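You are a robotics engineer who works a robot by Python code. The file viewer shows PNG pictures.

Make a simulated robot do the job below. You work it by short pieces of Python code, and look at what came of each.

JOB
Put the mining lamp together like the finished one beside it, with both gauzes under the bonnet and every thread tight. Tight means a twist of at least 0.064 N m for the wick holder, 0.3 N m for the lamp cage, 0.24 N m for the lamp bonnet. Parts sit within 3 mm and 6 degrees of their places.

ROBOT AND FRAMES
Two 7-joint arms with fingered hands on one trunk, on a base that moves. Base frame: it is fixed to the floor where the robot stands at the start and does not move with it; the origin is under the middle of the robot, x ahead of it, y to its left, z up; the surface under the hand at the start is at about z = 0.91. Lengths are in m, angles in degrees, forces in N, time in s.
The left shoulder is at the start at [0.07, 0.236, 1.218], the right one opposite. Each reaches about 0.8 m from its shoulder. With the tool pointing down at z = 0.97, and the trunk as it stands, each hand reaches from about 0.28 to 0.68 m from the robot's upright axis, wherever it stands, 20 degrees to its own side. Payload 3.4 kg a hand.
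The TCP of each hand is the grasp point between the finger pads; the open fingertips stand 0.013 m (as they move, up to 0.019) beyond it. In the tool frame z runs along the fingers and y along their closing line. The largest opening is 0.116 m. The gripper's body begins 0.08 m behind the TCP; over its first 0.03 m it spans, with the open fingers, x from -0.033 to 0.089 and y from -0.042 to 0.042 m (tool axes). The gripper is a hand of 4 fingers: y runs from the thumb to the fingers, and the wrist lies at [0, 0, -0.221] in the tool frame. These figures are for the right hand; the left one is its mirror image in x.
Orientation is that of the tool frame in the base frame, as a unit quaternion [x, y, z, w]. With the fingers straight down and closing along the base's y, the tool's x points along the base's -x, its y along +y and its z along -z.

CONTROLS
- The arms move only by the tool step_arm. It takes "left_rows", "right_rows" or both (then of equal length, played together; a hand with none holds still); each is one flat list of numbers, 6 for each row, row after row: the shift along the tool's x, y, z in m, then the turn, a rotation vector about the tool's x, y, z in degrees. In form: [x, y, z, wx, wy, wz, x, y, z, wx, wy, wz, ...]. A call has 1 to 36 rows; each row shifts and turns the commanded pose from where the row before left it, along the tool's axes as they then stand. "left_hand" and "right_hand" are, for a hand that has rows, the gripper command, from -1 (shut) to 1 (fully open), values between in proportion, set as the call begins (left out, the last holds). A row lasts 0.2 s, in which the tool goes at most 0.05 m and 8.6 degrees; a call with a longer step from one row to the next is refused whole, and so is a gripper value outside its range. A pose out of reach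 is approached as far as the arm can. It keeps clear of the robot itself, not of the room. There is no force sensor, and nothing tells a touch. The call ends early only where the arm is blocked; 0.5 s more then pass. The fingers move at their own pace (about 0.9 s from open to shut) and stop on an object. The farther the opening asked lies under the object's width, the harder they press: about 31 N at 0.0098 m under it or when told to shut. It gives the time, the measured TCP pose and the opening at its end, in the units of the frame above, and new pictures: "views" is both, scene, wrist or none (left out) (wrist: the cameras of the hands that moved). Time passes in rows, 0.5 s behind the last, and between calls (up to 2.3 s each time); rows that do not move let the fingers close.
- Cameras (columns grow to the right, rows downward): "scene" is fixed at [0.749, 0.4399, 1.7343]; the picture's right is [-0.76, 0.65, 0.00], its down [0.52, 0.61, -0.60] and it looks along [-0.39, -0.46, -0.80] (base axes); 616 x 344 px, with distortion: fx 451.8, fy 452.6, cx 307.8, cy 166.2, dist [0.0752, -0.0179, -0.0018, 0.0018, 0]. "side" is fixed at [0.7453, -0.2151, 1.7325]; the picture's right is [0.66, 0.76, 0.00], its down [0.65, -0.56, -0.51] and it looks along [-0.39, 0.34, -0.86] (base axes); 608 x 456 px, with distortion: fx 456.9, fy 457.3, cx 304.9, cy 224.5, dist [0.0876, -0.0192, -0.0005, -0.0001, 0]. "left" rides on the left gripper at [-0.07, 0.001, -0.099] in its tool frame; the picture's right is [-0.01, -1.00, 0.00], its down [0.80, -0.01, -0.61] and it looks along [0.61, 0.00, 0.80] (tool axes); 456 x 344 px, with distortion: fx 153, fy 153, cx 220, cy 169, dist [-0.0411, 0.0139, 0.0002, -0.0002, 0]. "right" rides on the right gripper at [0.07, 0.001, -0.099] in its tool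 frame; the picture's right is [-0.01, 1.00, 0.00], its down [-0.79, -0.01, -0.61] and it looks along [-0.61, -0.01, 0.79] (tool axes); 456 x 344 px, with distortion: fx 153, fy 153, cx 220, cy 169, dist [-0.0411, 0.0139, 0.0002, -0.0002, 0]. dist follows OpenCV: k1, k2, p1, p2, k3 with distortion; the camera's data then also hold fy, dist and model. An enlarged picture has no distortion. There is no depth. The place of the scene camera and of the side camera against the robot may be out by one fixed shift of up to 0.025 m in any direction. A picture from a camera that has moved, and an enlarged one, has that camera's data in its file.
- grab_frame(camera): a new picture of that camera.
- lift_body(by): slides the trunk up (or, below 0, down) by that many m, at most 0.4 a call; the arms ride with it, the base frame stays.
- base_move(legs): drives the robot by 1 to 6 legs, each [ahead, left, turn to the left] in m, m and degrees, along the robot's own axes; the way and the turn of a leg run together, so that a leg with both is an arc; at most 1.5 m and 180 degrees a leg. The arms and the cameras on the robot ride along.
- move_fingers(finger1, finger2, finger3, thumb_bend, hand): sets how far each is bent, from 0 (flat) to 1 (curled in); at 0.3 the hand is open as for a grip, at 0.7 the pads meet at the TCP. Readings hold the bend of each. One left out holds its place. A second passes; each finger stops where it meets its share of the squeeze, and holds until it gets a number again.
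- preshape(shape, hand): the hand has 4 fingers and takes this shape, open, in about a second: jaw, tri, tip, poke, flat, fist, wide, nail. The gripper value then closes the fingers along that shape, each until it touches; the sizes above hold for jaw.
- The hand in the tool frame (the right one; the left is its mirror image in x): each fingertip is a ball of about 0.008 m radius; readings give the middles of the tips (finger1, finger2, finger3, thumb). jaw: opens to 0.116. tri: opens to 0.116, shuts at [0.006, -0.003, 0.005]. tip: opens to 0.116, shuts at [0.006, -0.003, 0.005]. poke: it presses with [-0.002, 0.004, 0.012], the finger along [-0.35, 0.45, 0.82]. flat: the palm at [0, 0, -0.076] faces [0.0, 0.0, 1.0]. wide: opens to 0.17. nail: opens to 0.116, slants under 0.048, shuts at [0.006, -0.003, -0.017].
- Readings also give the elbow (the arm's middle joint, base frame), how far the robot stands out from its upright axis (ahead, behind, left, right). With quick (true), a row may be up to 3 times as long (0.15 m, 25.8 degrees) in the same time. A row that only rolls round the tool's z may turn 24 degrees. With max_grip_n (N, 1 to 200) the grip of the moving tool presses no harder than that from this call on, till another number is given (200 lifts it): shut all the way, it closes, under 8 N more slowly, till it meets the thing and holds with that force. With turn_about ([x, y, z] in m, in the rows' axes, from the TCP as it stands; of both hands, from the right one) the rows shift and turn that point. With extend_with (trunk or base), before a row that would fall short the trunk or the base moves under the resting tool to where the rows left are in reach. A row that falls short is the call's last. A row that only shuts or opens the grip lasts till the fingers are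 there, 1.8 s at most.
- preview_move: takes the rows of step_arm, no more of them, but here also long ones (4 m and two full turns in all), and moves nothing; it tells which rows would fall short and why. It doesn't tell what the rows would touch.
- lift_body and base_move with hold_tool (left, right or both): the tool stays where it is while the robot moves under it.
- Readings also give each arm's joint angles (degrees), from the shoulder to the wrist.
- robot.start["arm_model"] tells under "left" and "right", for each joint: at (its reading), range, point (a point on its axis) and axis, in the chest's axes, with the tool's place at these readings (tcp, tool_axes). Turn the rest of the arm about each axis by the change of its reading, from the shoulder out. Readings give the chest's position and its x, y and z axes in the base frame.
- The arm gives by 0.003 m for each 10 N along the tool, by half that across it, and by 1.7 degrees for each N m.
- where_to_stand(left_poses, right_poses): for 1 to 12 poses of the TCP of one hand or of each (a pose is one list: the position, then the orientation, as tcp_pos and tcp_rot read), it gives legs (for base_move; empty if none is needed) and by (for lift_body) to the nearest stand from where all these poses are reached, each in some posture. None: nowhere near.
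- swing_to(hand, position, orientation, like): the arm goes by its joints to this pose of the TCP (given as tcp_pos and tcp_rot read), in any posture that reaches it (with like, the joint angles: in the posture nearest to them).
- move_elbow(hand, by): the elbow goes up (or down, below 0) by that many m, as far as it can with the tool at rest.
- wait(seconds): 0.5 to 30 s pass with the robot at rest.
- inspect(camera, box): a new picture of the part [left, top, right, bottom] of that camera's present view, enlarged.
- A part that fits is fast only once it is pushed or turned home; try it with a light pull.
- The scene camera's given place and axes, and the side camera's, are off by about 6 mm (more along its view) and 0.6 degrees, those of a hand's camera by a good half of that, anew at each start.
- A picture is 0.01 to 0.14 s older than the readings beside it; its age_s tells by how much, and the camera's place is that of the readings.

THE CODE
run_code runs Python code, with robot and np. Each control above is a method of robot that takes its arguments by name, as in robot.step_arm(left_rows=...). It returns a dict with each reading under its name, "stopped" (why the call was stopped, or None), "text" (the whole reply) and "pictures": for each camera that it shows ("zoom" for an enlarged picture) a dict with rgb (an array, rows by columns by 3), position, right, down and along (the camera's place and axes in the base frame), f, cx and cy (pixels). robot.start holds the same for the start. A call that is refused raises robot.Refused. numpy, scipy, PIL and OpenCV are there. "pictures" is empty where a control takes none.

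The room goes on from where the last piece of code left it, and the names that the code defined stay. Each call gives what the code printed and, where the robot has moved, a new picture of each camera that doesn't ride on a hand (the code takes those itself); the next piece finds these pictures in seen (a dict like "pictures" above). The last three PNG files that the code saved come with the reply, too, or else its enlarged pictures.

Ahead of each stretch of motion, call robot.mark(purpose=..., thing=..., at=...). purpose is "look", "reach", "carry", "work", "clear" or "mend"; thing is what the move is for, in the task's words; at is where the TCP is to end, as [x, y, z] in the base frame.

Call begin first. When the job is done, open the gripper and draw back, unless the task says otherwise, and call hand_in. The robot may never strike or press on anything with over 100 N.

Request:
begin()

```text
The code runs in /workdir/runs/start0.
time: 0.0
left_tcp_pos: [0.4344, 0.3881, 1.2144]
left_tcp_rot: [0.001, 1.0, -0.001, -0.001]
left_gripper_width: 0.116
left_shape: jaw
left_bend: [0.3, 0.3, 0.3, 0.3]
left_fingertips: [[-0.0198, 0.0665, 0.0049], [0.0188, 0.0661, 0.0055], [0.0192, -0.0653, 0.0049], [-0.0186, -0.0661, 0.0038]]
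left_joint angles: [-9.9, 132.5, 18.0, 90.7, -48.2, 92.9, -77.4]
left_elbow: [0.1299, 0.4303, 1.4035]
right_tcp_pos: [0.5584, -0.1119, 1.1715]
right_tcp_rot: [0.001, 1.0, -0.001, -0.002]
right_gripper_width: 0.1159
right_shape: jaw
right_bend: [0.3, 0.3, 0.3, 0.3]
right_fingertips: [[0.0185, 0.0657, 0.004], [-0.0188, 0.066, 0.0052], [-0.0185, -0.0653, 0.0051], [0.0181, -0.0657, 0.0052]]
right_joint angles: [99.1, 16.1, -69.4, 59.5, -94.2, 114.2, 134.1]
right_elbow: [0.3333, -0.2833, 1.2686]
trunk travel left (down, up): [-0.725, 0.215]
robot x, y, heading: [-0.0011, 0.0064, 0.1]
stands out: [0.608, 0.263, 0.504, 0.36]
chest position: [0.0054, 0.0015, 1.2185]
chest axes: [[1.0, 0.0, -0.0029], [0.0, 1.0, -0.001], [0.0029, 0.001, 1.0]]
at 0 s; pictures: scene, side
```

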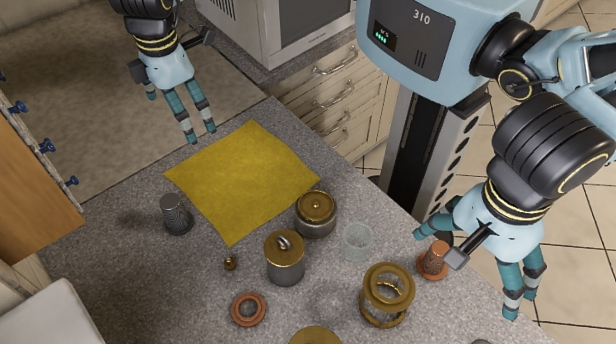

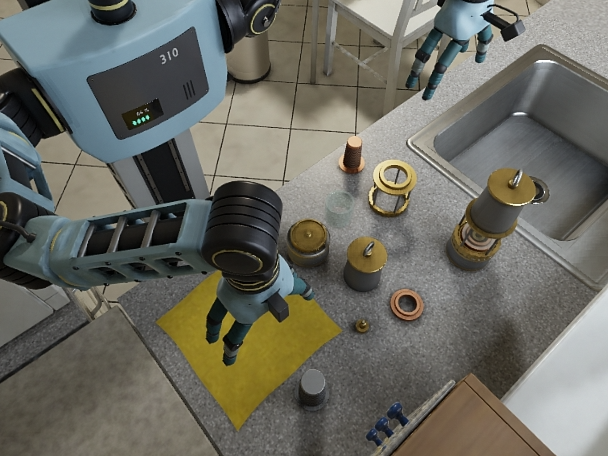

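```python
print(robot.start.keys())
for k,v in robot.start['pictures'].items():
    print(k,{a:(b if a!='rgb' else b.shape) for a,b in v.items()})
print(robot.start['arm_model'])
from PIL import Image
r=robot.inspect(camera='side',box=[270,120,570,345])
print(r['text'])
z=r['pictures']['zoom']
print({a:(b if a!='rgb' else b.shape) for a,b in z.items()})
r=robot.inspect(camera='scene',box=[140,170,470,344])
```

```text
dict_keys(['stopped', 'text', 'time', 'left_tcp_pos', 'left_tcp_rot', 'left_gripper_width', 'left_shape', 'left_bend', 'left_fingertips', 'left_joint angles', 'left_elbow', 'right_tcp_pos', 'right_tcp_rot', 'right_gripper_width', 'right_shape', 'right_bend', 'right_fingertips', 'right_joint angles', 'right_elbow', 'trunk travel left (down, up)', 'robot x, y, heading', 'stands out', 'chest position', 'chest axes', 'pictures', 'arm_model'])
scene {'position': array([0.749 , 0.4399, 1.7343]), 'right': array([-0.7598,  0.6501,  0.    ]), 'down': array([ 0.5206,  0.6084, -0.5991]), 'along': array([-0.3895, -0.4552, -0.8007]), 'f': 451.8, 'cx': 307.8, 'cy': 166.2, 'fy': 452.6, 'dist': array([ 0.0752, -0.0179, -0.0018,  0.0018,  0.    ]), 'model': 'radial', 'age_s': 0.124, 'rgb': (344, 616, 3)}
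right {'position': array([ 0.4884, -0.1106,  1.2687]), 'right': array([ 8.6e-03,  1.0e+00, -9.0e-04]), 'down': array([ 0.7949, -0.0063,  0.6067]), 'along': array([ 0.6067, -0.0059, -0.7949]), 'f': 153.0, 'cx': 220.0, 'cy': 169.0, 'fy': 153.0, 'dist': array([-0.0411,  0.0139,  0.0002, -0.0002,  0.    ]), 'model': 'radial', 'age_s': 0.132, 'rgb': (344, 456, 3)}
left {'position': array([0.5034, 0.3889, 1.3122]), 'right': array([ 8.5e-03, -1.0e+00,  6.0e-04]), 'down': array([-0.7944, -0.0064,  0.6074]), 'along': array([-0.6073, -0.0056, -0.7944]), 'f': 153.0, 'cx': 220.0, 'cy': 169.0, 'fy': 153.0, 'dist': array([-0.0411,  0.0139,  0.0002, -0.0002,  0.    ]), 'model': 'radial', 'age_s': 0.115, 'rgb': (344, 456, 3)}
side {'position': array([ 0.7453, -0.2151,  1.7325]), 'right': array([0.6554, 0.7553, 0.    ]), 'down': array([ 0.6483, -0.5625, -0.5131]), 'along': array([-0.3876,  0.3363, -0.8583]), 'f': 456.9, 'cx': 304.9, 'cy': 224.5, 'fy': 457.3, 'dist': array([ 0.0876, -0.0192, -0.0005, -0.0001,  0.    ]), 'model': 'radial', 'age_s': 0.125, 'rgb': (456, 608, 3)}
{'left': {'at': [-9.94, 132.52, 18.03, 90.66, -48.17, 92.92, -77.41], 'range': [[-66.0, 170.0], [-23.0, 147.0], [-147.0, 147.0], [2.0, 144.0], [-164.0, 164.0], [-115.0, 115.0], [-172.0, 172.0]], 'point': [[0.0665, 0.168, 0.0004], [0.0665, 0.2349, 0.0005], [0.0759, 0.2953, 0.0552], [0.1259, 0.4303, 0.1847], [0.2242, 0.4302, 0.2092], [0.4253, 0.3853, 0.2206], [0.4255, 0.3854, 0.1656]], 'axis': [[0.0, -1.0, -0.001], [0.9855, 0.0002, -0.1699], [-0.1148, -0.7364, -0.6667], [0.186, 0.6434, -0.7426], [-0.9744, 0.2177, -0.0554], [0.2179, 0.976, 0.0021], [-0.0048, -0.001, 1.0]], 'slides': [False, False, False, False, False, False, False], 'tcp': [0.4263, 0.3855, -0.0008], 'tool_axes': [[-1.0, 0.0, -0.0048], [0.0, 1.0, 0.001],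 [0.0048, 0.001, -1.0]]}, 'right': {'at': [99.09, 16.08, -69.43, 59.47, -94.24, 114.21, 134.1], 'range': [[-66.0, 170.0], [-23.0, 147.0], [-147.0, 147.0], [2.0, 144.0], [-164.0, 164.0], [-115.0, 115.0], [-172.0, 172.0]], 'point': [[0.0665, -0.1704, 0.0001], [0.0665, -0.2373, 0.0001], [0.1443, -0.26, 0.0127], [0.3316, -0.2873, 0.0534], [0.4156, -0.2456, 0.0917], [0.5505, -0.1148, 0.1771], [0.5507, -0.1148, 0.1221]], 'axis': [[0.0, -1.0, -0.001], [0.1607, 0.0009, -0.987], [0.9484, -0.2771, 0.1542], [-0.2465, -0.3384, 0.9081], [0.6535, 0.6339, 0.4136], [-0.6954, 0.7186, -0.0024], [0.0045, 0.0009, -1.0]], 'slides': [False, False, False, False, False, False, False], 'tcp': [0.5515, -0.1146, -0.0444], 'tool_axes': [[-1.0, 0.0007, -0.0045], [0.0007, 1.0, 0.0009], [0.0045, 0.0009, -1.0]]}}
2.03 times; it has an f, cx and cy of its own
{'position': array([ 0.7453, -0.2151,  1.7325]), 'right': array([0.6554, 0.7553, 0.    ]), 'down': array([ 0.6483, -0.5625, -0.5131]), 'along': array([-0.3876,  0.3363, -0.8583]), 'f': 928.7, 'cx': 76.7, 'cy': 210.9, 'age_s': 0.125, 'rgb': (454, 608, 3)}
at 0 s; pictures: 002_zoom.png, 003_zoom.png
```

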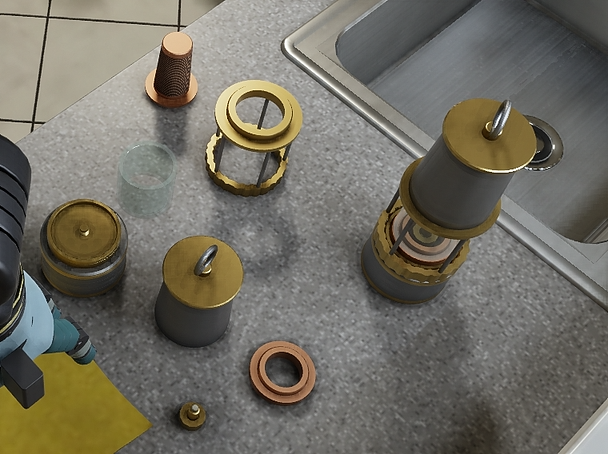

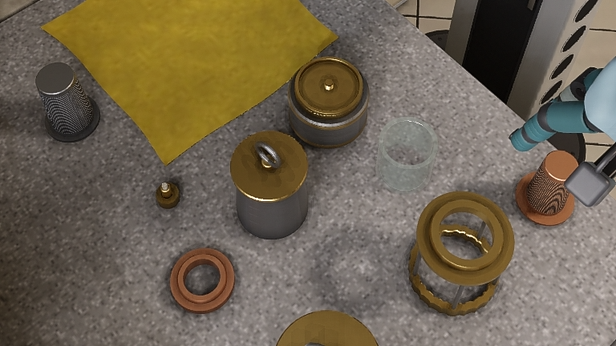

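```python
Z={}
def zoom(cam,box,name=None,save=True):
    r=robot.inspect(camera=cam,box=list(map(int,box)))
    z=r['pictures']['zoom']
    if name: Z[name]=z
    return z
zoom('side',[430,160,570,280],'fin_side')
zoom('side',[275,185,375,275],'vessel_side')
zoom('scene',[280,180,390,270],'vessel_scene')
```

```text
at 0 s; pictures: 004_zoom.png, 005_zoom.png, 006_zoom.png
```

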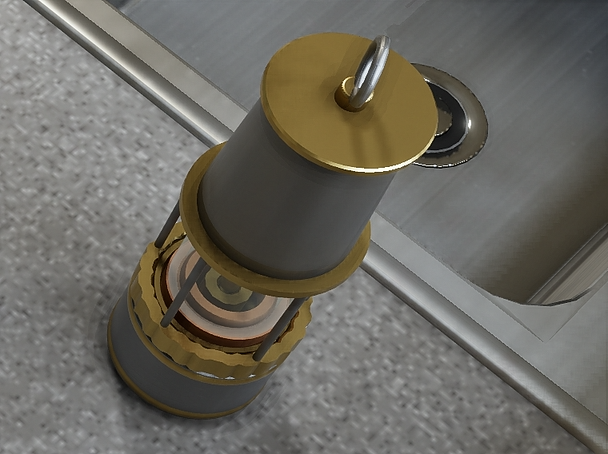

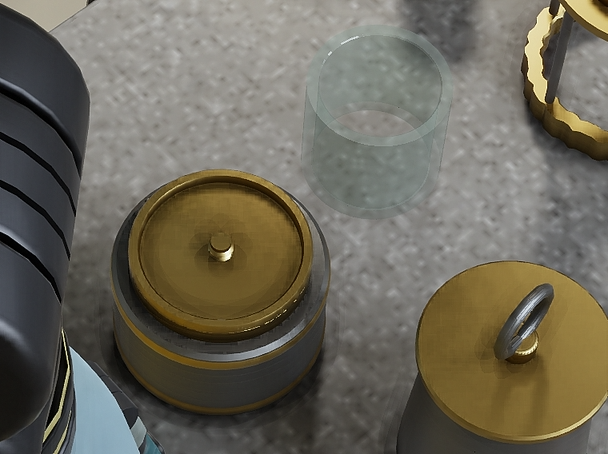

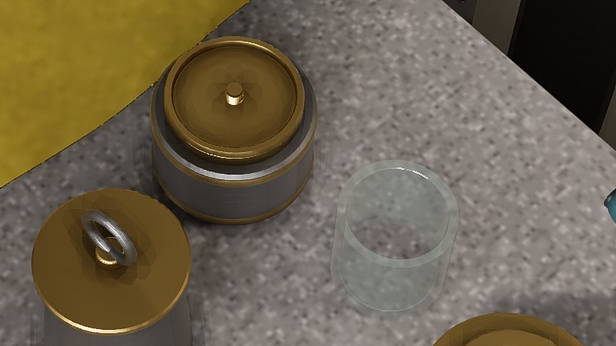

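```python
zoom('side',[335,280,435,355],'wick_side')
zoom('side',[325,128,435,220],'cage_side')
zoom('scene',[205,245,305,335],'wick_scene')
```

```text
at 0 s; pictures: 007_zoom.png, 008_zoom.png, 009_zoom.png
```

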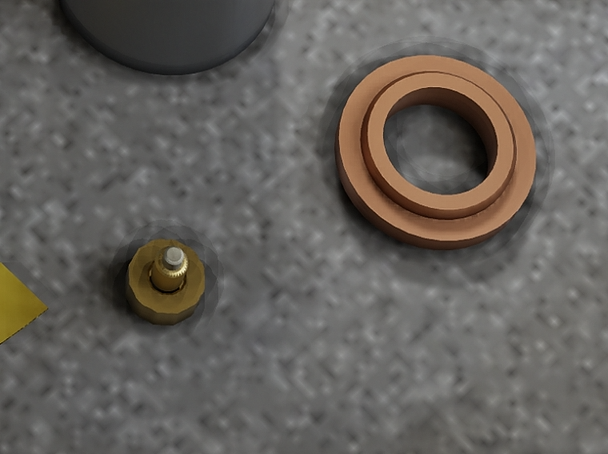

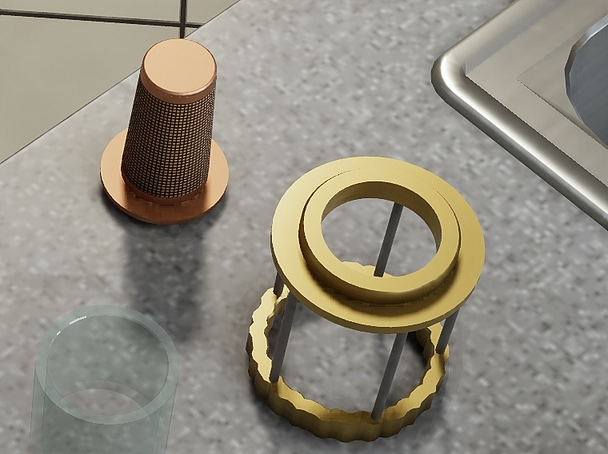

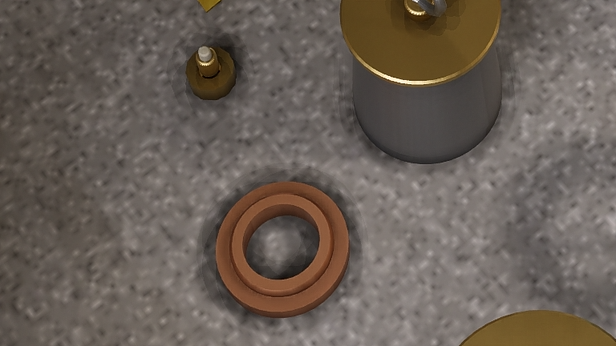

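```python
zoom('scene',[350,230,470,335],'cage_scene')
zoom('scene',[135,180,225,245],'gauze_scene')
zoom('side',[275,355,355,420],'gauze_side')
```

```text
at 0 s; pictures: 010_zoom.png, 011_zoom.png, 012_zoom.png
```

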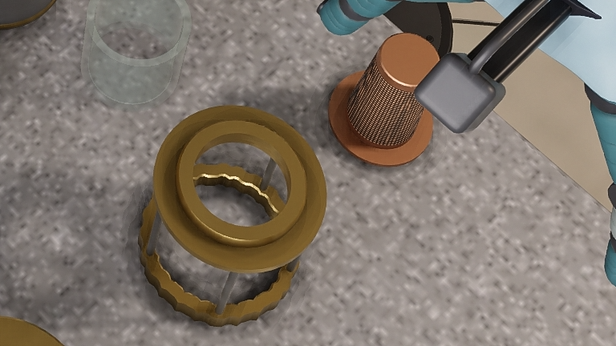

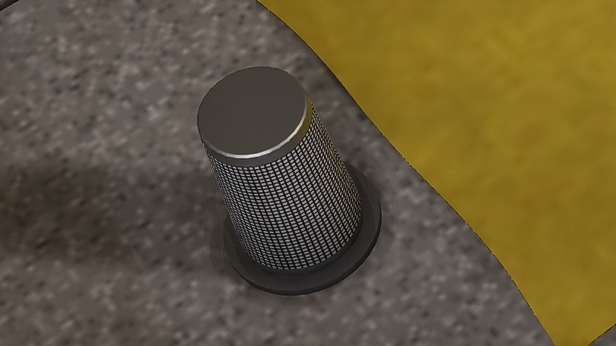

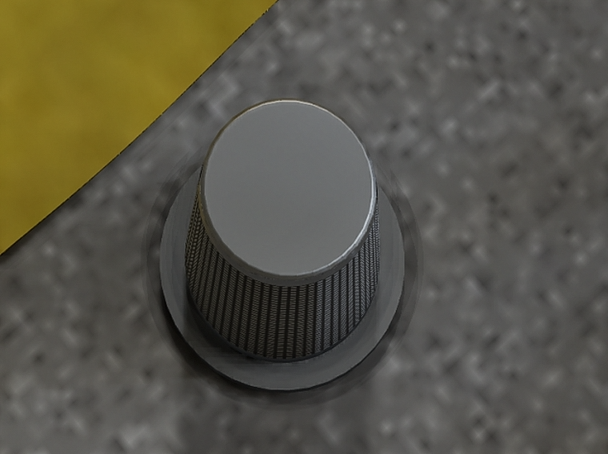

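```python
for c in ['left','right']:
    p=robot.start['pictures'][c]
    Image.fromarray(p['rgb']).resize((912,688),Image.LANCZOS).save(c+'.png')
```

```text
at 0 s; pictures: left.png, right.png
```

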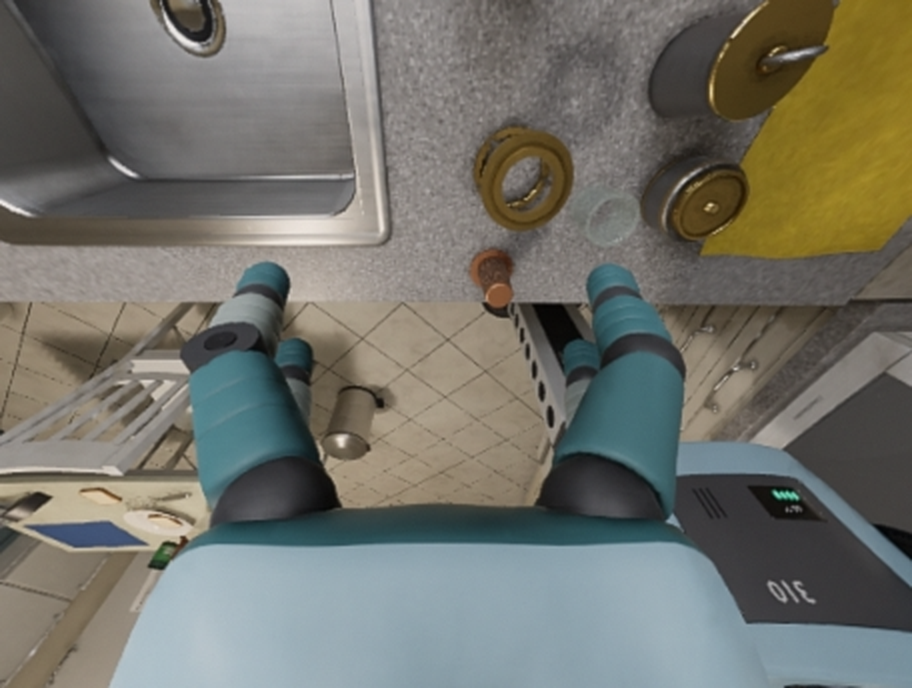

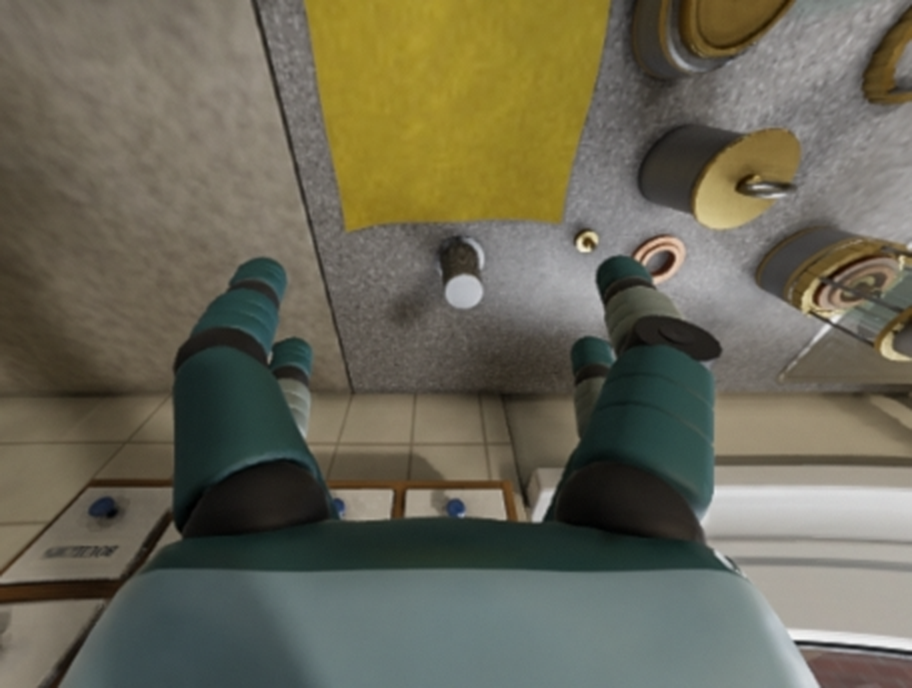

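```python
zoom('right',[366,100,456,195],'fin_right')
zoom('side',[440,205,520,275],'fin_side2')
zoom('right',[280,0,410,150],'parts_right')
```

```text
at 0 s; pictures: 013_zoom.png, 014_zoom.png, 015_zoom.png
```

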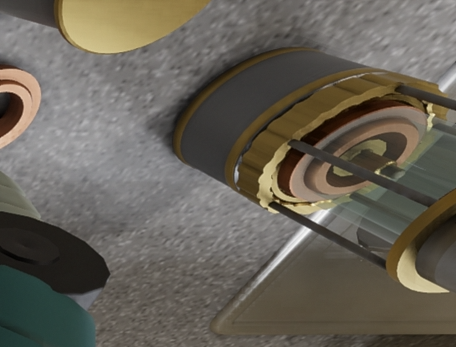

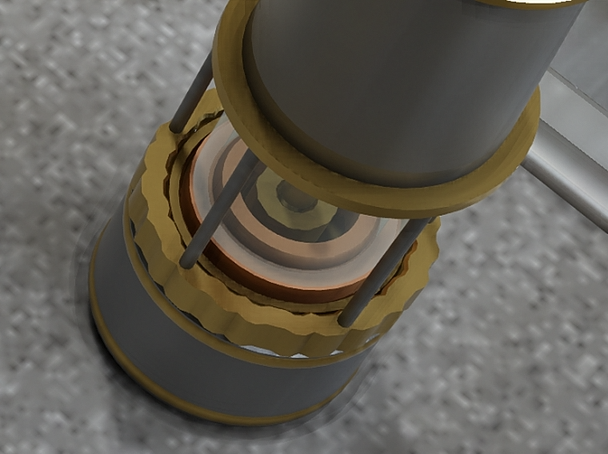

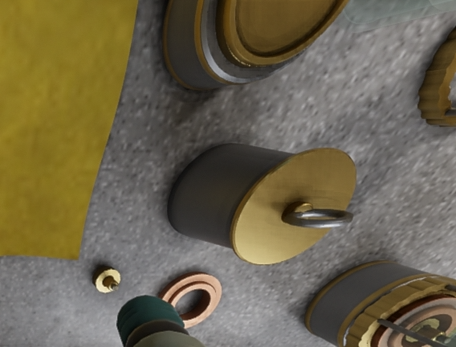

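```python
import cv2, pickle
from scipy.spatial.transform import Rotation as Rot
from scipy.optimize import least_squares
from scipy.ndimage import map_coordinates, gaussian_filter
np.set_printoptions(precision=4,suppress=True,linewidth=160)
def camR(p):
    M=np.array([p['right'],p['down'],p['along']],float)
    U,S,V=np.linalg.svd(M); return U@V
def proj(p,X,R=None,C=None):
    X=np.atleast_2d(X)
    R=camR(p) if R is None else R
    C=p['position'] if C is None else C
    q=(X-C)@R.T
    x=q[:,0]/q[:,2]; y=q[:,1]/q[:,2]
    if 'dist' in p and p['dist'] is not None:
        k1,k2,p1,p2,k3=p['dist']; r2=x*x+y*y
        s=1+k1*r2+k2*r2*r2+k3*r2**3
        x,y=x*s+2*p1*x*y+p2*(r2+2*x*x), y*s+p1*(r2+2*y*y)+2*p2*x*y
    return np.c_[p['f']*x+p['cx'],p.get('fy',p['f'])*y+p['cy']]
def ray(p,uv,R=None):
    R=camR(p) if R is None else R
    uv=np.atleast_2d(np.array(uv,float))
    if 'dist' in p:
        K=np.array([[p['f'],0,p['cx']],[0,p.get('fy',p['f']),p['cy']],[0,0,1]])
        xy=cv2.undistortPoints(uv.reshape(-1,1,2),K,np.array(p['dist'])).reshape(-1,2)
    else:
        xy=(uv-[p['cx'],p['cy']])/p['f']
    d=np.c_[xy,np.ones(len(xy))]@R
    return d/np.linalg.norm(d,axis=1)[:,None]
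def tri(obs):
    A=np.zeros((3,3));b=np.zeros(3);L=[]
    for p,uv in obs:
        d=ray(p,uv)[0];M=np.eye(3)-np.outer(d,d);A+=M;b+=M@p['position'];L.append((M,p['position']))
    X=np.linalg.solve(A,b)
    return X,[round(float(np.linalg.norm(M@(X-c))),4) for M,c in L]
def onz(p,uv,z):
    d=ray(p,uv);return p['position']+d*((z-p['position'][2])/d[:,2])[:,None]
print('stud',tri([(Z['vessel_side'],(220,242)),(Z['vessel_scene'],(234,89))]))
print('wick',tri([(Z['wick_side'],(173,256)),(Z['wick_scene'],(205,51))]))
print('ring',tri([(Z['wick_side'],(440,141)),(Z['wick_scene'],(282,242))]))
print('glass',tri([(Z['vessel_side'],(379,86)),(Z['vessel_scene'],(398,213))]))
print('cage',tri([(Z['cage_side'],(381,237)),(Z['cage_scene'],(243,180))]))
print('cu',tri([(Z['cage_side'],(178,67)),(Z['cage_scene'],(408,59))]))
print('steel',tri([(Z['gauze_side'],(287,186)),(Z['gauze_scene'],(252,111))]))
print('bonnet',tri([(Z['vessel_side'],(520,350)),(Z['vessel_scene'],(111,260))]))
S=robot.start['pictures']
print('stud hand',tri([(Z['vessel_side'],(220,242)),(S['left'],(711/2,207/2))]))
print('steel hand',tri([(Z['gauze_side'],(287,186)),(S['right'],(463/2,290/2))]))
print('cu hand',tri([(Z['cage_side'],(178,67)),(S['left'],(498/2,294/2))]))
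for k,z in Z.items(): print(k,z['f'],z['cx'],z['cy'],z['rgb'].shape)
```

```text
stud (array([0.4177, 0.08  , 0.9594]), [0.0023, 0.0023])
wick (array([0.6107, 0.0468, 0.922 ]), [0.005, 0.005])
ring (array([0.6357, 0.1432, 0.9017]), [0.0051, 0.0051])
glass (array([0.3979, 0.1831, 0.9449]), [0.0015, 0.0015])
cage (array([0.4383, 0.2971, 0.9764]), [0.0002, 0.0002])
cu (array([0.3102, 0.306 , 0.964 ]), [0.0004, 0.0004])
steel (array([ 0.6376, -0.1004,  0.9813]), [0.0059, 0.0059])
bonnet (array([0.5335, 0.1242, 0.9815]), [0.0031, 0.0031])
stud hand (array([0.417 , 0.0814, 0.9566]), [0.0028, 0.0028])
steel hand (array([ 0.6345, -0.0959,  0.9968]), [0.0068, 0.0068])
cu hand (array([0.3059, 0.3106, 0.9575]), [0.0001, 0.0001])
fin_side 1744.8 -426.5 244.1 (454, 608, 3)
vessel_side 2311.4 202.5 199.3 (454, 608, 3)
vessel_scene 1747.7 203.1 -53.4 (346, 616, 3)
wick_side 2789.0 -181.3 -336.1 (454, 608, 3)
cage_side 2268.9 -66.7 476.6 (454, 608, 3)
wick_scene 1762.2 513.0 -305.7 (346, 616, 3)
cage_scene 1506.5 -28.9 -210.5 (346, 616, 3)
gauze_scene 2421.1 988.4 -73.9 (346, 616, 3)
gauze_side 3288.1 231.8 -931.4 (454, 608, 3)
fin_right 542.4 -403.6 252.0 (347, 456, 3)
fin_side2 2991.9 -826.8 126.4 (454, 608, 3)
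parts_right 341.7 -58.5 389.4 (347, 456, 3)
at 0 s; pictures: none, as the robot has not moved
```

```python
import time
def tiles(cam,x0,y0,x1,y1,w,h):
    out=[]
    nx=int(np.ceil((x1-x0)/w));ny=int(np.ceil((y1-y0)/h))
    for i in range(nx):
        for j in range(ny):
            l=x0+(x1-x0-w)*i/max(nx-1,1);t=y0+(y1-y0-h)*j/max(ny-1,1)
            out.append(zoom(cam,[l,t,l+w,t+h]))
    return out
t0=time.time()
T={}
T['scene']=tiles('scene',60,100,540,344,176,98)
T['side']=tiles('side',130,60,600,456,176,132)
T['left']=tiles('left',150,0,456,160,114,86)
T['right']=tiles('right',130,0,456,200,114,86)
print(time.time()-t0,{k:len(v) for k,v in T.items()})
GX0,GX1,GY0,GY1,RES=0.2,0.9,-0.3,0.55,0.0007
def ortho(ps,z,cal=None,ext=None,res=RES):
    x0,x1,y0,y1=ext or (GX0,GX1,GY0,GY1)
    xs=np.arange(x1,x0,-res);ys=np.arange(y1,y0,-res)
    X,Y=np.meshgrid(xs,ys,indexing='ij')
    P=np.c_[X.ravel(),Y.ravel(),np.full(X.size,z)]
    out=np.zeros(X.shape+(3,),np.uint8)
    for p in ps:
        q=cal(p) if cal else p
        uv=proj(q,P).astype(np.float32)
        H,W=p['rgb'].shape[:2]
        front=((P-q['position'])@q['along']>0.01)
        m=((uv[:,0]>1)&(uv[:,0]<W-2)&(uv[:,1]>1)&(uv[:,1]<H-2)&front).reshape(X.shape)
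        im=cv2.remap(p['rgb'],uv[:,0].reshape(X.shape),uv[:,1].reshape(X.shape),cv2.INTER_LINEAR)
        out[m]=im[m]
    return out,xs,ys
O={k:ortho(v,0.905) for k,v in T.items()}
Image.fromarray(np.hstack([O['scene'][0],O['side'][0]])).resize((1600,660)).save('o1.png')
Image.fromarray(np.hstack([O['left'][0],O['right'][0]])).resize((1600,660)).save('o2.png')
```

```text
18.838748693466187 {'scene': 9, 'side': 9, 'left': 6, 'right': 9}
at 0 s; pictures: o1.png, o2.png
```

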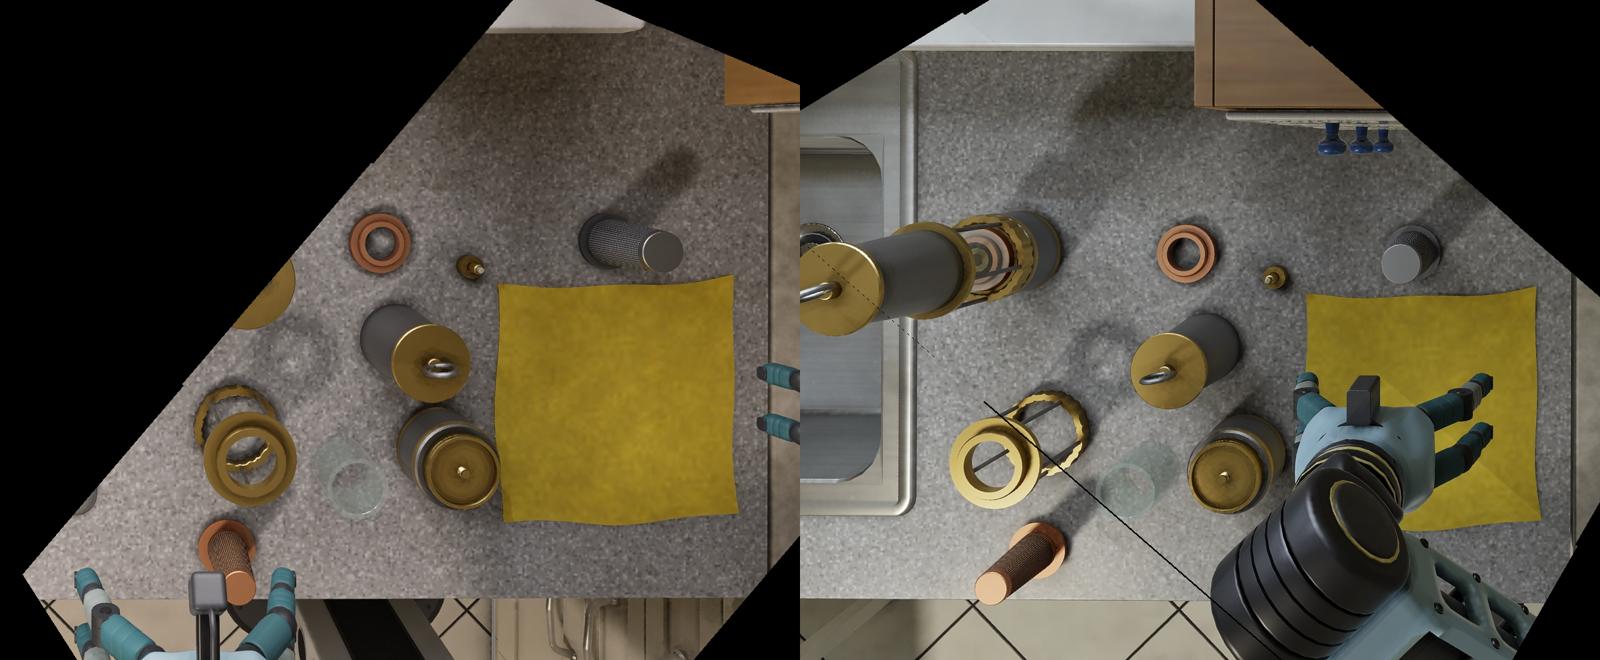

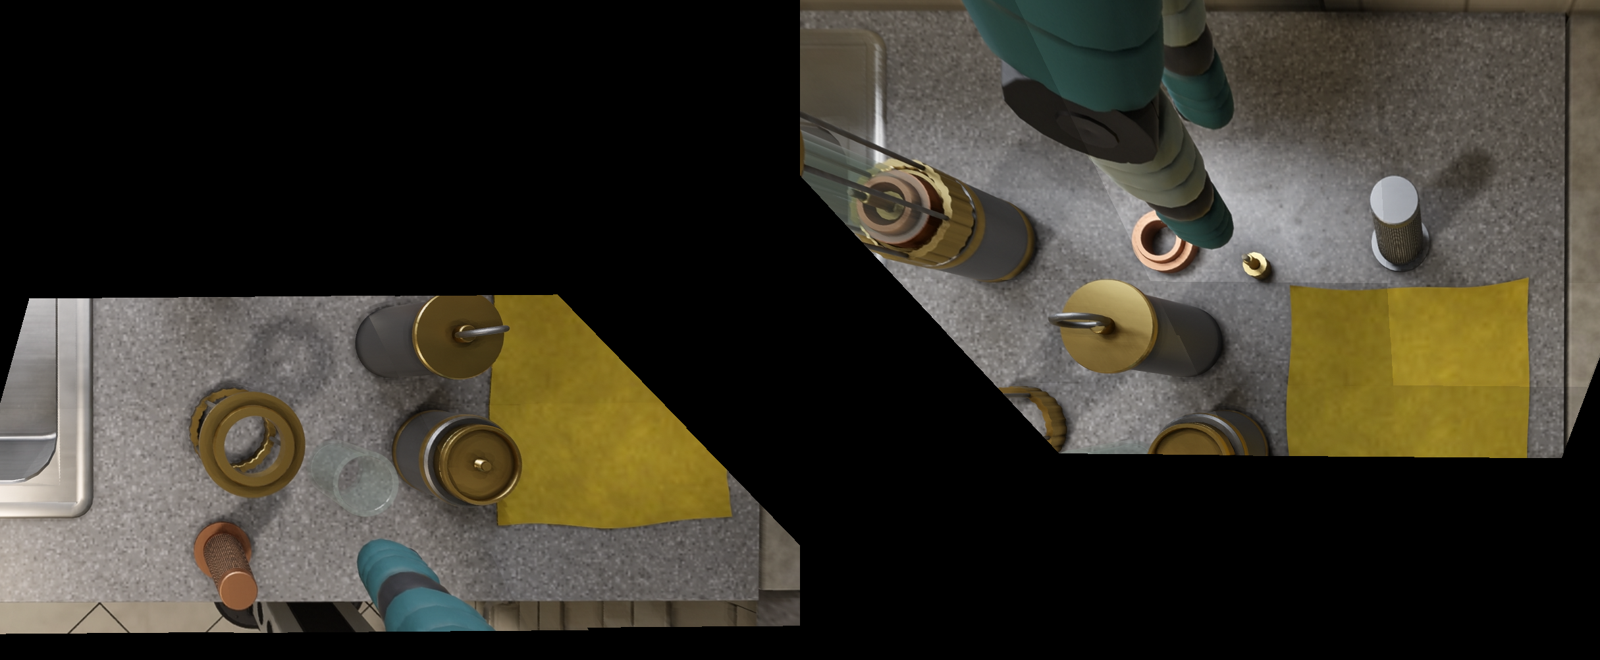

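```python
def hp(im,s1=1.2,s2=6):
    g=cv2.cvtColor(im,cv2.COLOR_RGB2GRAY).astype(np.float32)
    a=gaussian_filter(g,s1);b=gaussian_filter(g,s2)
    return np.clip((a-b)/(b+10),-0.15,0.15).astype(np.float32)
def match(A,B,xs,ys,h=22,s=30,step=30,thr=0.6):
    a=hp(A);b=hp(B);res=xs[0]-xs[1];out=[]
    Af=A.astype(float)
    for i in range(h+s,a.shape[0]-h-s,step):
        for j in range(h+s,a.shape[1]-h-s,step):
            pa=Af[i-h:i+h+1,j-h:j+h+1]
            if pa.sum(2).min()<60: continue
            sat=(pa.max(2)-pa.min(2))/(pa.max(2)+1)
            if np.percentile(sat,98)>0.3: continue
            t=a[i-h:i+h+1,j-h:j+h+1]
            if t.std()<0.01: continue
            c=cv2.matchTemplate(b[i-h-s:i+h+s+1,j-h-s:j+h+s+1],t,cv2.TM_CCOEFF_NORMED)
            u,v=np.unravel_index(c.argmax(),c.shape)
            if c[u,v]<thr or min(u,v)<1 or max(u,v)>=2*s: continue
            c2=c.copy();c2[max(0,u-5):u+6,max(0,v-5):v+6]=0
            if c2.max()>c[u,v]-0.15: continue
            du=0.5*(c[u-1,v]-c[u+1,v])/(c[u-1,v]-2*c[u,v]+c[u+1,v]);dv=0.5*(c[u,v-1]-c[u,v+1])/(c[u,v-1]-2*c[u,v]+c[u,v+1])
            out.append([xs[i],ys[j],xs[i]-(u+du-s)*res,ys[j]-(v+dv-s)*res,c[u,v]])
    return np.array(out).reshape(-1,5)
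MM=[]
names=['scene','side','left','right']
for a in range(4):
    for b in range(a+1,4):
        m=match(O[names[a]][0],O[names[b]][0],O['scene'][1],O['scene'][2])
        print(names[a],names[b],len(m),np.median(m[:,2:4]-m[:,:2],axis=0) if len(m) else None)
        if len(m):
            da=np.c_[m[:,:2],np.full(len(m),0.905)]-T[names[a]][0]['position']
            db=np.c_[m[:,2:4],np.full(len(m),0.905)]-T[names[b]][0]['position']
            MM.append((a,b,da,db))
def res_(x):
    z=x[24];r=[]
    for a,b,da,db in MM:
        P=[]
        for k,d in((a,da),(b,db)):
            C=T[names[k]][0]['position']+x[6*k:6*k+3]
            d=Rot.from_rotvec(x[6*k+3:6*k+6]).apply(d)
            P.append((C+d*((z-C[2])/d[:,2])[:,None])[:,:2])
        r.append(((P[0]-P[1])/0.0003).ravel())
    return np.concatenate(r)
def pri(x):
    sh=x[25:28]
    return np.r_[(x[0:3]-sh)/0.005,x[3:6]/0.007,(x[6:9]-sh)/0.005,x[9:12]/0.007,x[12:15]/0.002,x[15:18]/0.004,x[18:21]/0.002,x[21:24]/0.004,(x[24]-0.91)/0.01,sh/0.012]
def rob(r): return np.sign(r)*np.sqrt(2*np.log1p(r*r/2))
s=least_squares(lambda x:np.r_[rob(res_(x)),pri(x)],np.r_[np.zeros(24),0.905,0,0,0],x_scale=0.001)
x=s.x
for k in range(4): print(names[k],x[6*k:6*k+3],np.degrees(x[6*k+3:6*k+6]))
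print(x[24:],np.median(abs(res_(x)))*0.3,'mm')
print(np.sqrt(np.diag(np.linalg.inv(s.jac.T@s.jac))))
X0=x.copy()
```

```text
scene side 155 [-0.0102 -0.0116]
scene left 133 [-0.0033  0.005 ]
scene right 121 [-0.0024  0.0058]
side left 39 [0.0028 0.0182]
side right 66 [0.0097 0.0162]
left right 28 [0.001  0.0051]
scene [-0.0043  0.0025 -0.0057] [-0.1272  0.2459 -0.1564]
side [0.005  0.0087 0.0153] [ 0.2903 -0.0719  0.1355]
left [ 0.0013 -0.0013  0.0017] [-0.1458  0.368  -0.1325]
right [-0.0013  0.0012 -0.0018] [0.0182 0.1077 0.0795]
[0.9103 0.0003 0.0052 0.0044] 0.05094270104321481 mm
[0.002  0.0021 0.0025 0.0003 0.0003 0.0022 0.0021 0.0023 0.0026 0.0003 0.0006 0.0022 0.0015 0.0018 0.0014 0.0003 0.0007 0.0022 0.0015 0.0018 0.0014 0.0004
 0.0004 0.0022 0.0023 0.0038 0.0037 0.0041]
at 0 s; pictures: none, as the robot has not moved
```

```python
CAL={}
def setcal(x):
    for k,n in enumerate(names):
        dC=x[6*k:6*k+3];dR=Rot.from_rotvec(x[6*k+3:6*k+6]).as_matrix()
        R0=camR(T[n][0])
        CAL[n]=(R0@dC, R0@dR@R0.T)   # in camera axes
setcal(X0); ZT=X0[24]
def cal(p,n):
    R=camR(p);dC,dR=CAL[n]
    q=dict(p);q['position']=p['position']+R.T@dC
    Rn=(R.T@dR).T
    q['right'],q['down'],q['along']=Rn
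    q['cam']=n
    return q
CZ={k:cal(v,k.split('_')[1].rstrip('2')) for k,v in Z.items()}
Z_=CZ
print('stud',tri([(Z_['vessel_side'],(220,242)),(Z_['vessel_scene'],(234,89))]))
print('wick',tri([(Z_['wick_side'],(173,256)),(Z_['wick_scene'],(205,51))]))
print('ring',tri([(Z_['wick_side'],(440,141)),(Z_['wick_scene'],(282,242))]))
print('glass',tri([(Z_['vessel_side'],(379,86)),(Z_['vessel_scene'],(398,213))]))
print('cage',tri([(Z_['cage_side'],(381,237)),(Z_['cage_scene'],(243,180))]))
print('cu',tri([(Z_['cage_side'],(178,67)),(Z_['cage_scene'],(408,59))]))
print('steel',tri([(Z_['gauze_side'],(287,186)),(Z_['gauze_scene'],(252,111))]))
print('bonnet',tri([(Z_['vessel_side'],(520,350)),(Z_['vessel_scene'],(111,260))]))
def look(cam,X,size,full=None):
    # enlarged, calibrated picture about the point X; size = width in m (height side)
    p=cal(full or robot.grab_frame(camera=cam)['pictures'][cam],cam)
    uv=proj(p,X)[0];d=(np.array(X)-p['position'])@p['along']
    H,W=p['rgb'].shape[:2]
    h=max(p['f']*size/d,H/6.);w=h*W/H
    l=np.clip(uv[0]-w/2,0,W-w);t=np.clip(uv[1]-h/2,0,H-h)
    raw=zoom(cam,[round(l),round(t),round(l+w),round(t+h)])
    q=cal(raw,cam);q['raw']=raw
    return q
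PP={'vessel':(0.416,0.085,0.94,0.13),'wick':(0.611,0.052,0.92,0.05),'ring':(0.636,0.148,0.915,0.08),'glass':(0.398,0.188,0.935,0.1),'cage':(0.438,0.30,0.95,0.14),'cu':(0.31,0.31,0.94,0.1),'steel':(0.638,-0.095,0.95,0.11),'bonnet':(0.533,0.129,0.96,0.14)}
V={}
for k,(x_,y_,z_,sz) in PP.items():
    V[k]=[look(c,[x_,y_,z_],sz,S[c]) for c in['side','scene']]
def sheet(ims,name,cols=2):
    H=max(i.shape[0] for i in ims);W=max(i.shape[1] for i in ims)
    rows=(len(ims)+cols-1)//cols
    out=np.zeros((H*rows,W*cols,3),np.uint8)
    for n,i in enumerate(ims):
        out[n//cols*H:n//cols*H+i.shape[0],n%cols*W:n%cols*W+i.shape[1]]=i
    Image.fromarray(out).save(name)
sheet([p['rgb'] for k in['vessel','cage'] for p in V[k]],'a.png')
sheet([p['rgb'] for k in['cu','glass'] for p in V[k]],'b.png')
sheet([p['rgb'] for k in['bonnet','ring'] for p in V[k]],'c.png')
```

```text
stud (array([0.4207, 0.0918, 0.9769]), [0.0001, 0.0001])
wick (array([0.6109, 0.0591, 0.94  ]), [0.0003, 0.0003])
ring (array([0.6361, 0.154 , 0.9238]), [0.0003, 0.0003])
glass (array([0.4027, 0.1931, 0.9662]), [0.0004, 0.0004])
cage (array([0.4442, 0.3043, 1.0013]), [0.0015, 0.0015])
cu (array([0.3186, 0.3128, 0.9885]), [0.0001, 0.0001])
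steel (array([ 0.6367, -0.0874,  0.9928]), [0.0, 0.0])
bonnet (array([0.5355, 0.1357, 1.0004]), [0.0006, 0.0006])
at 0 s; pictures: a.png, b.png, c.png
```

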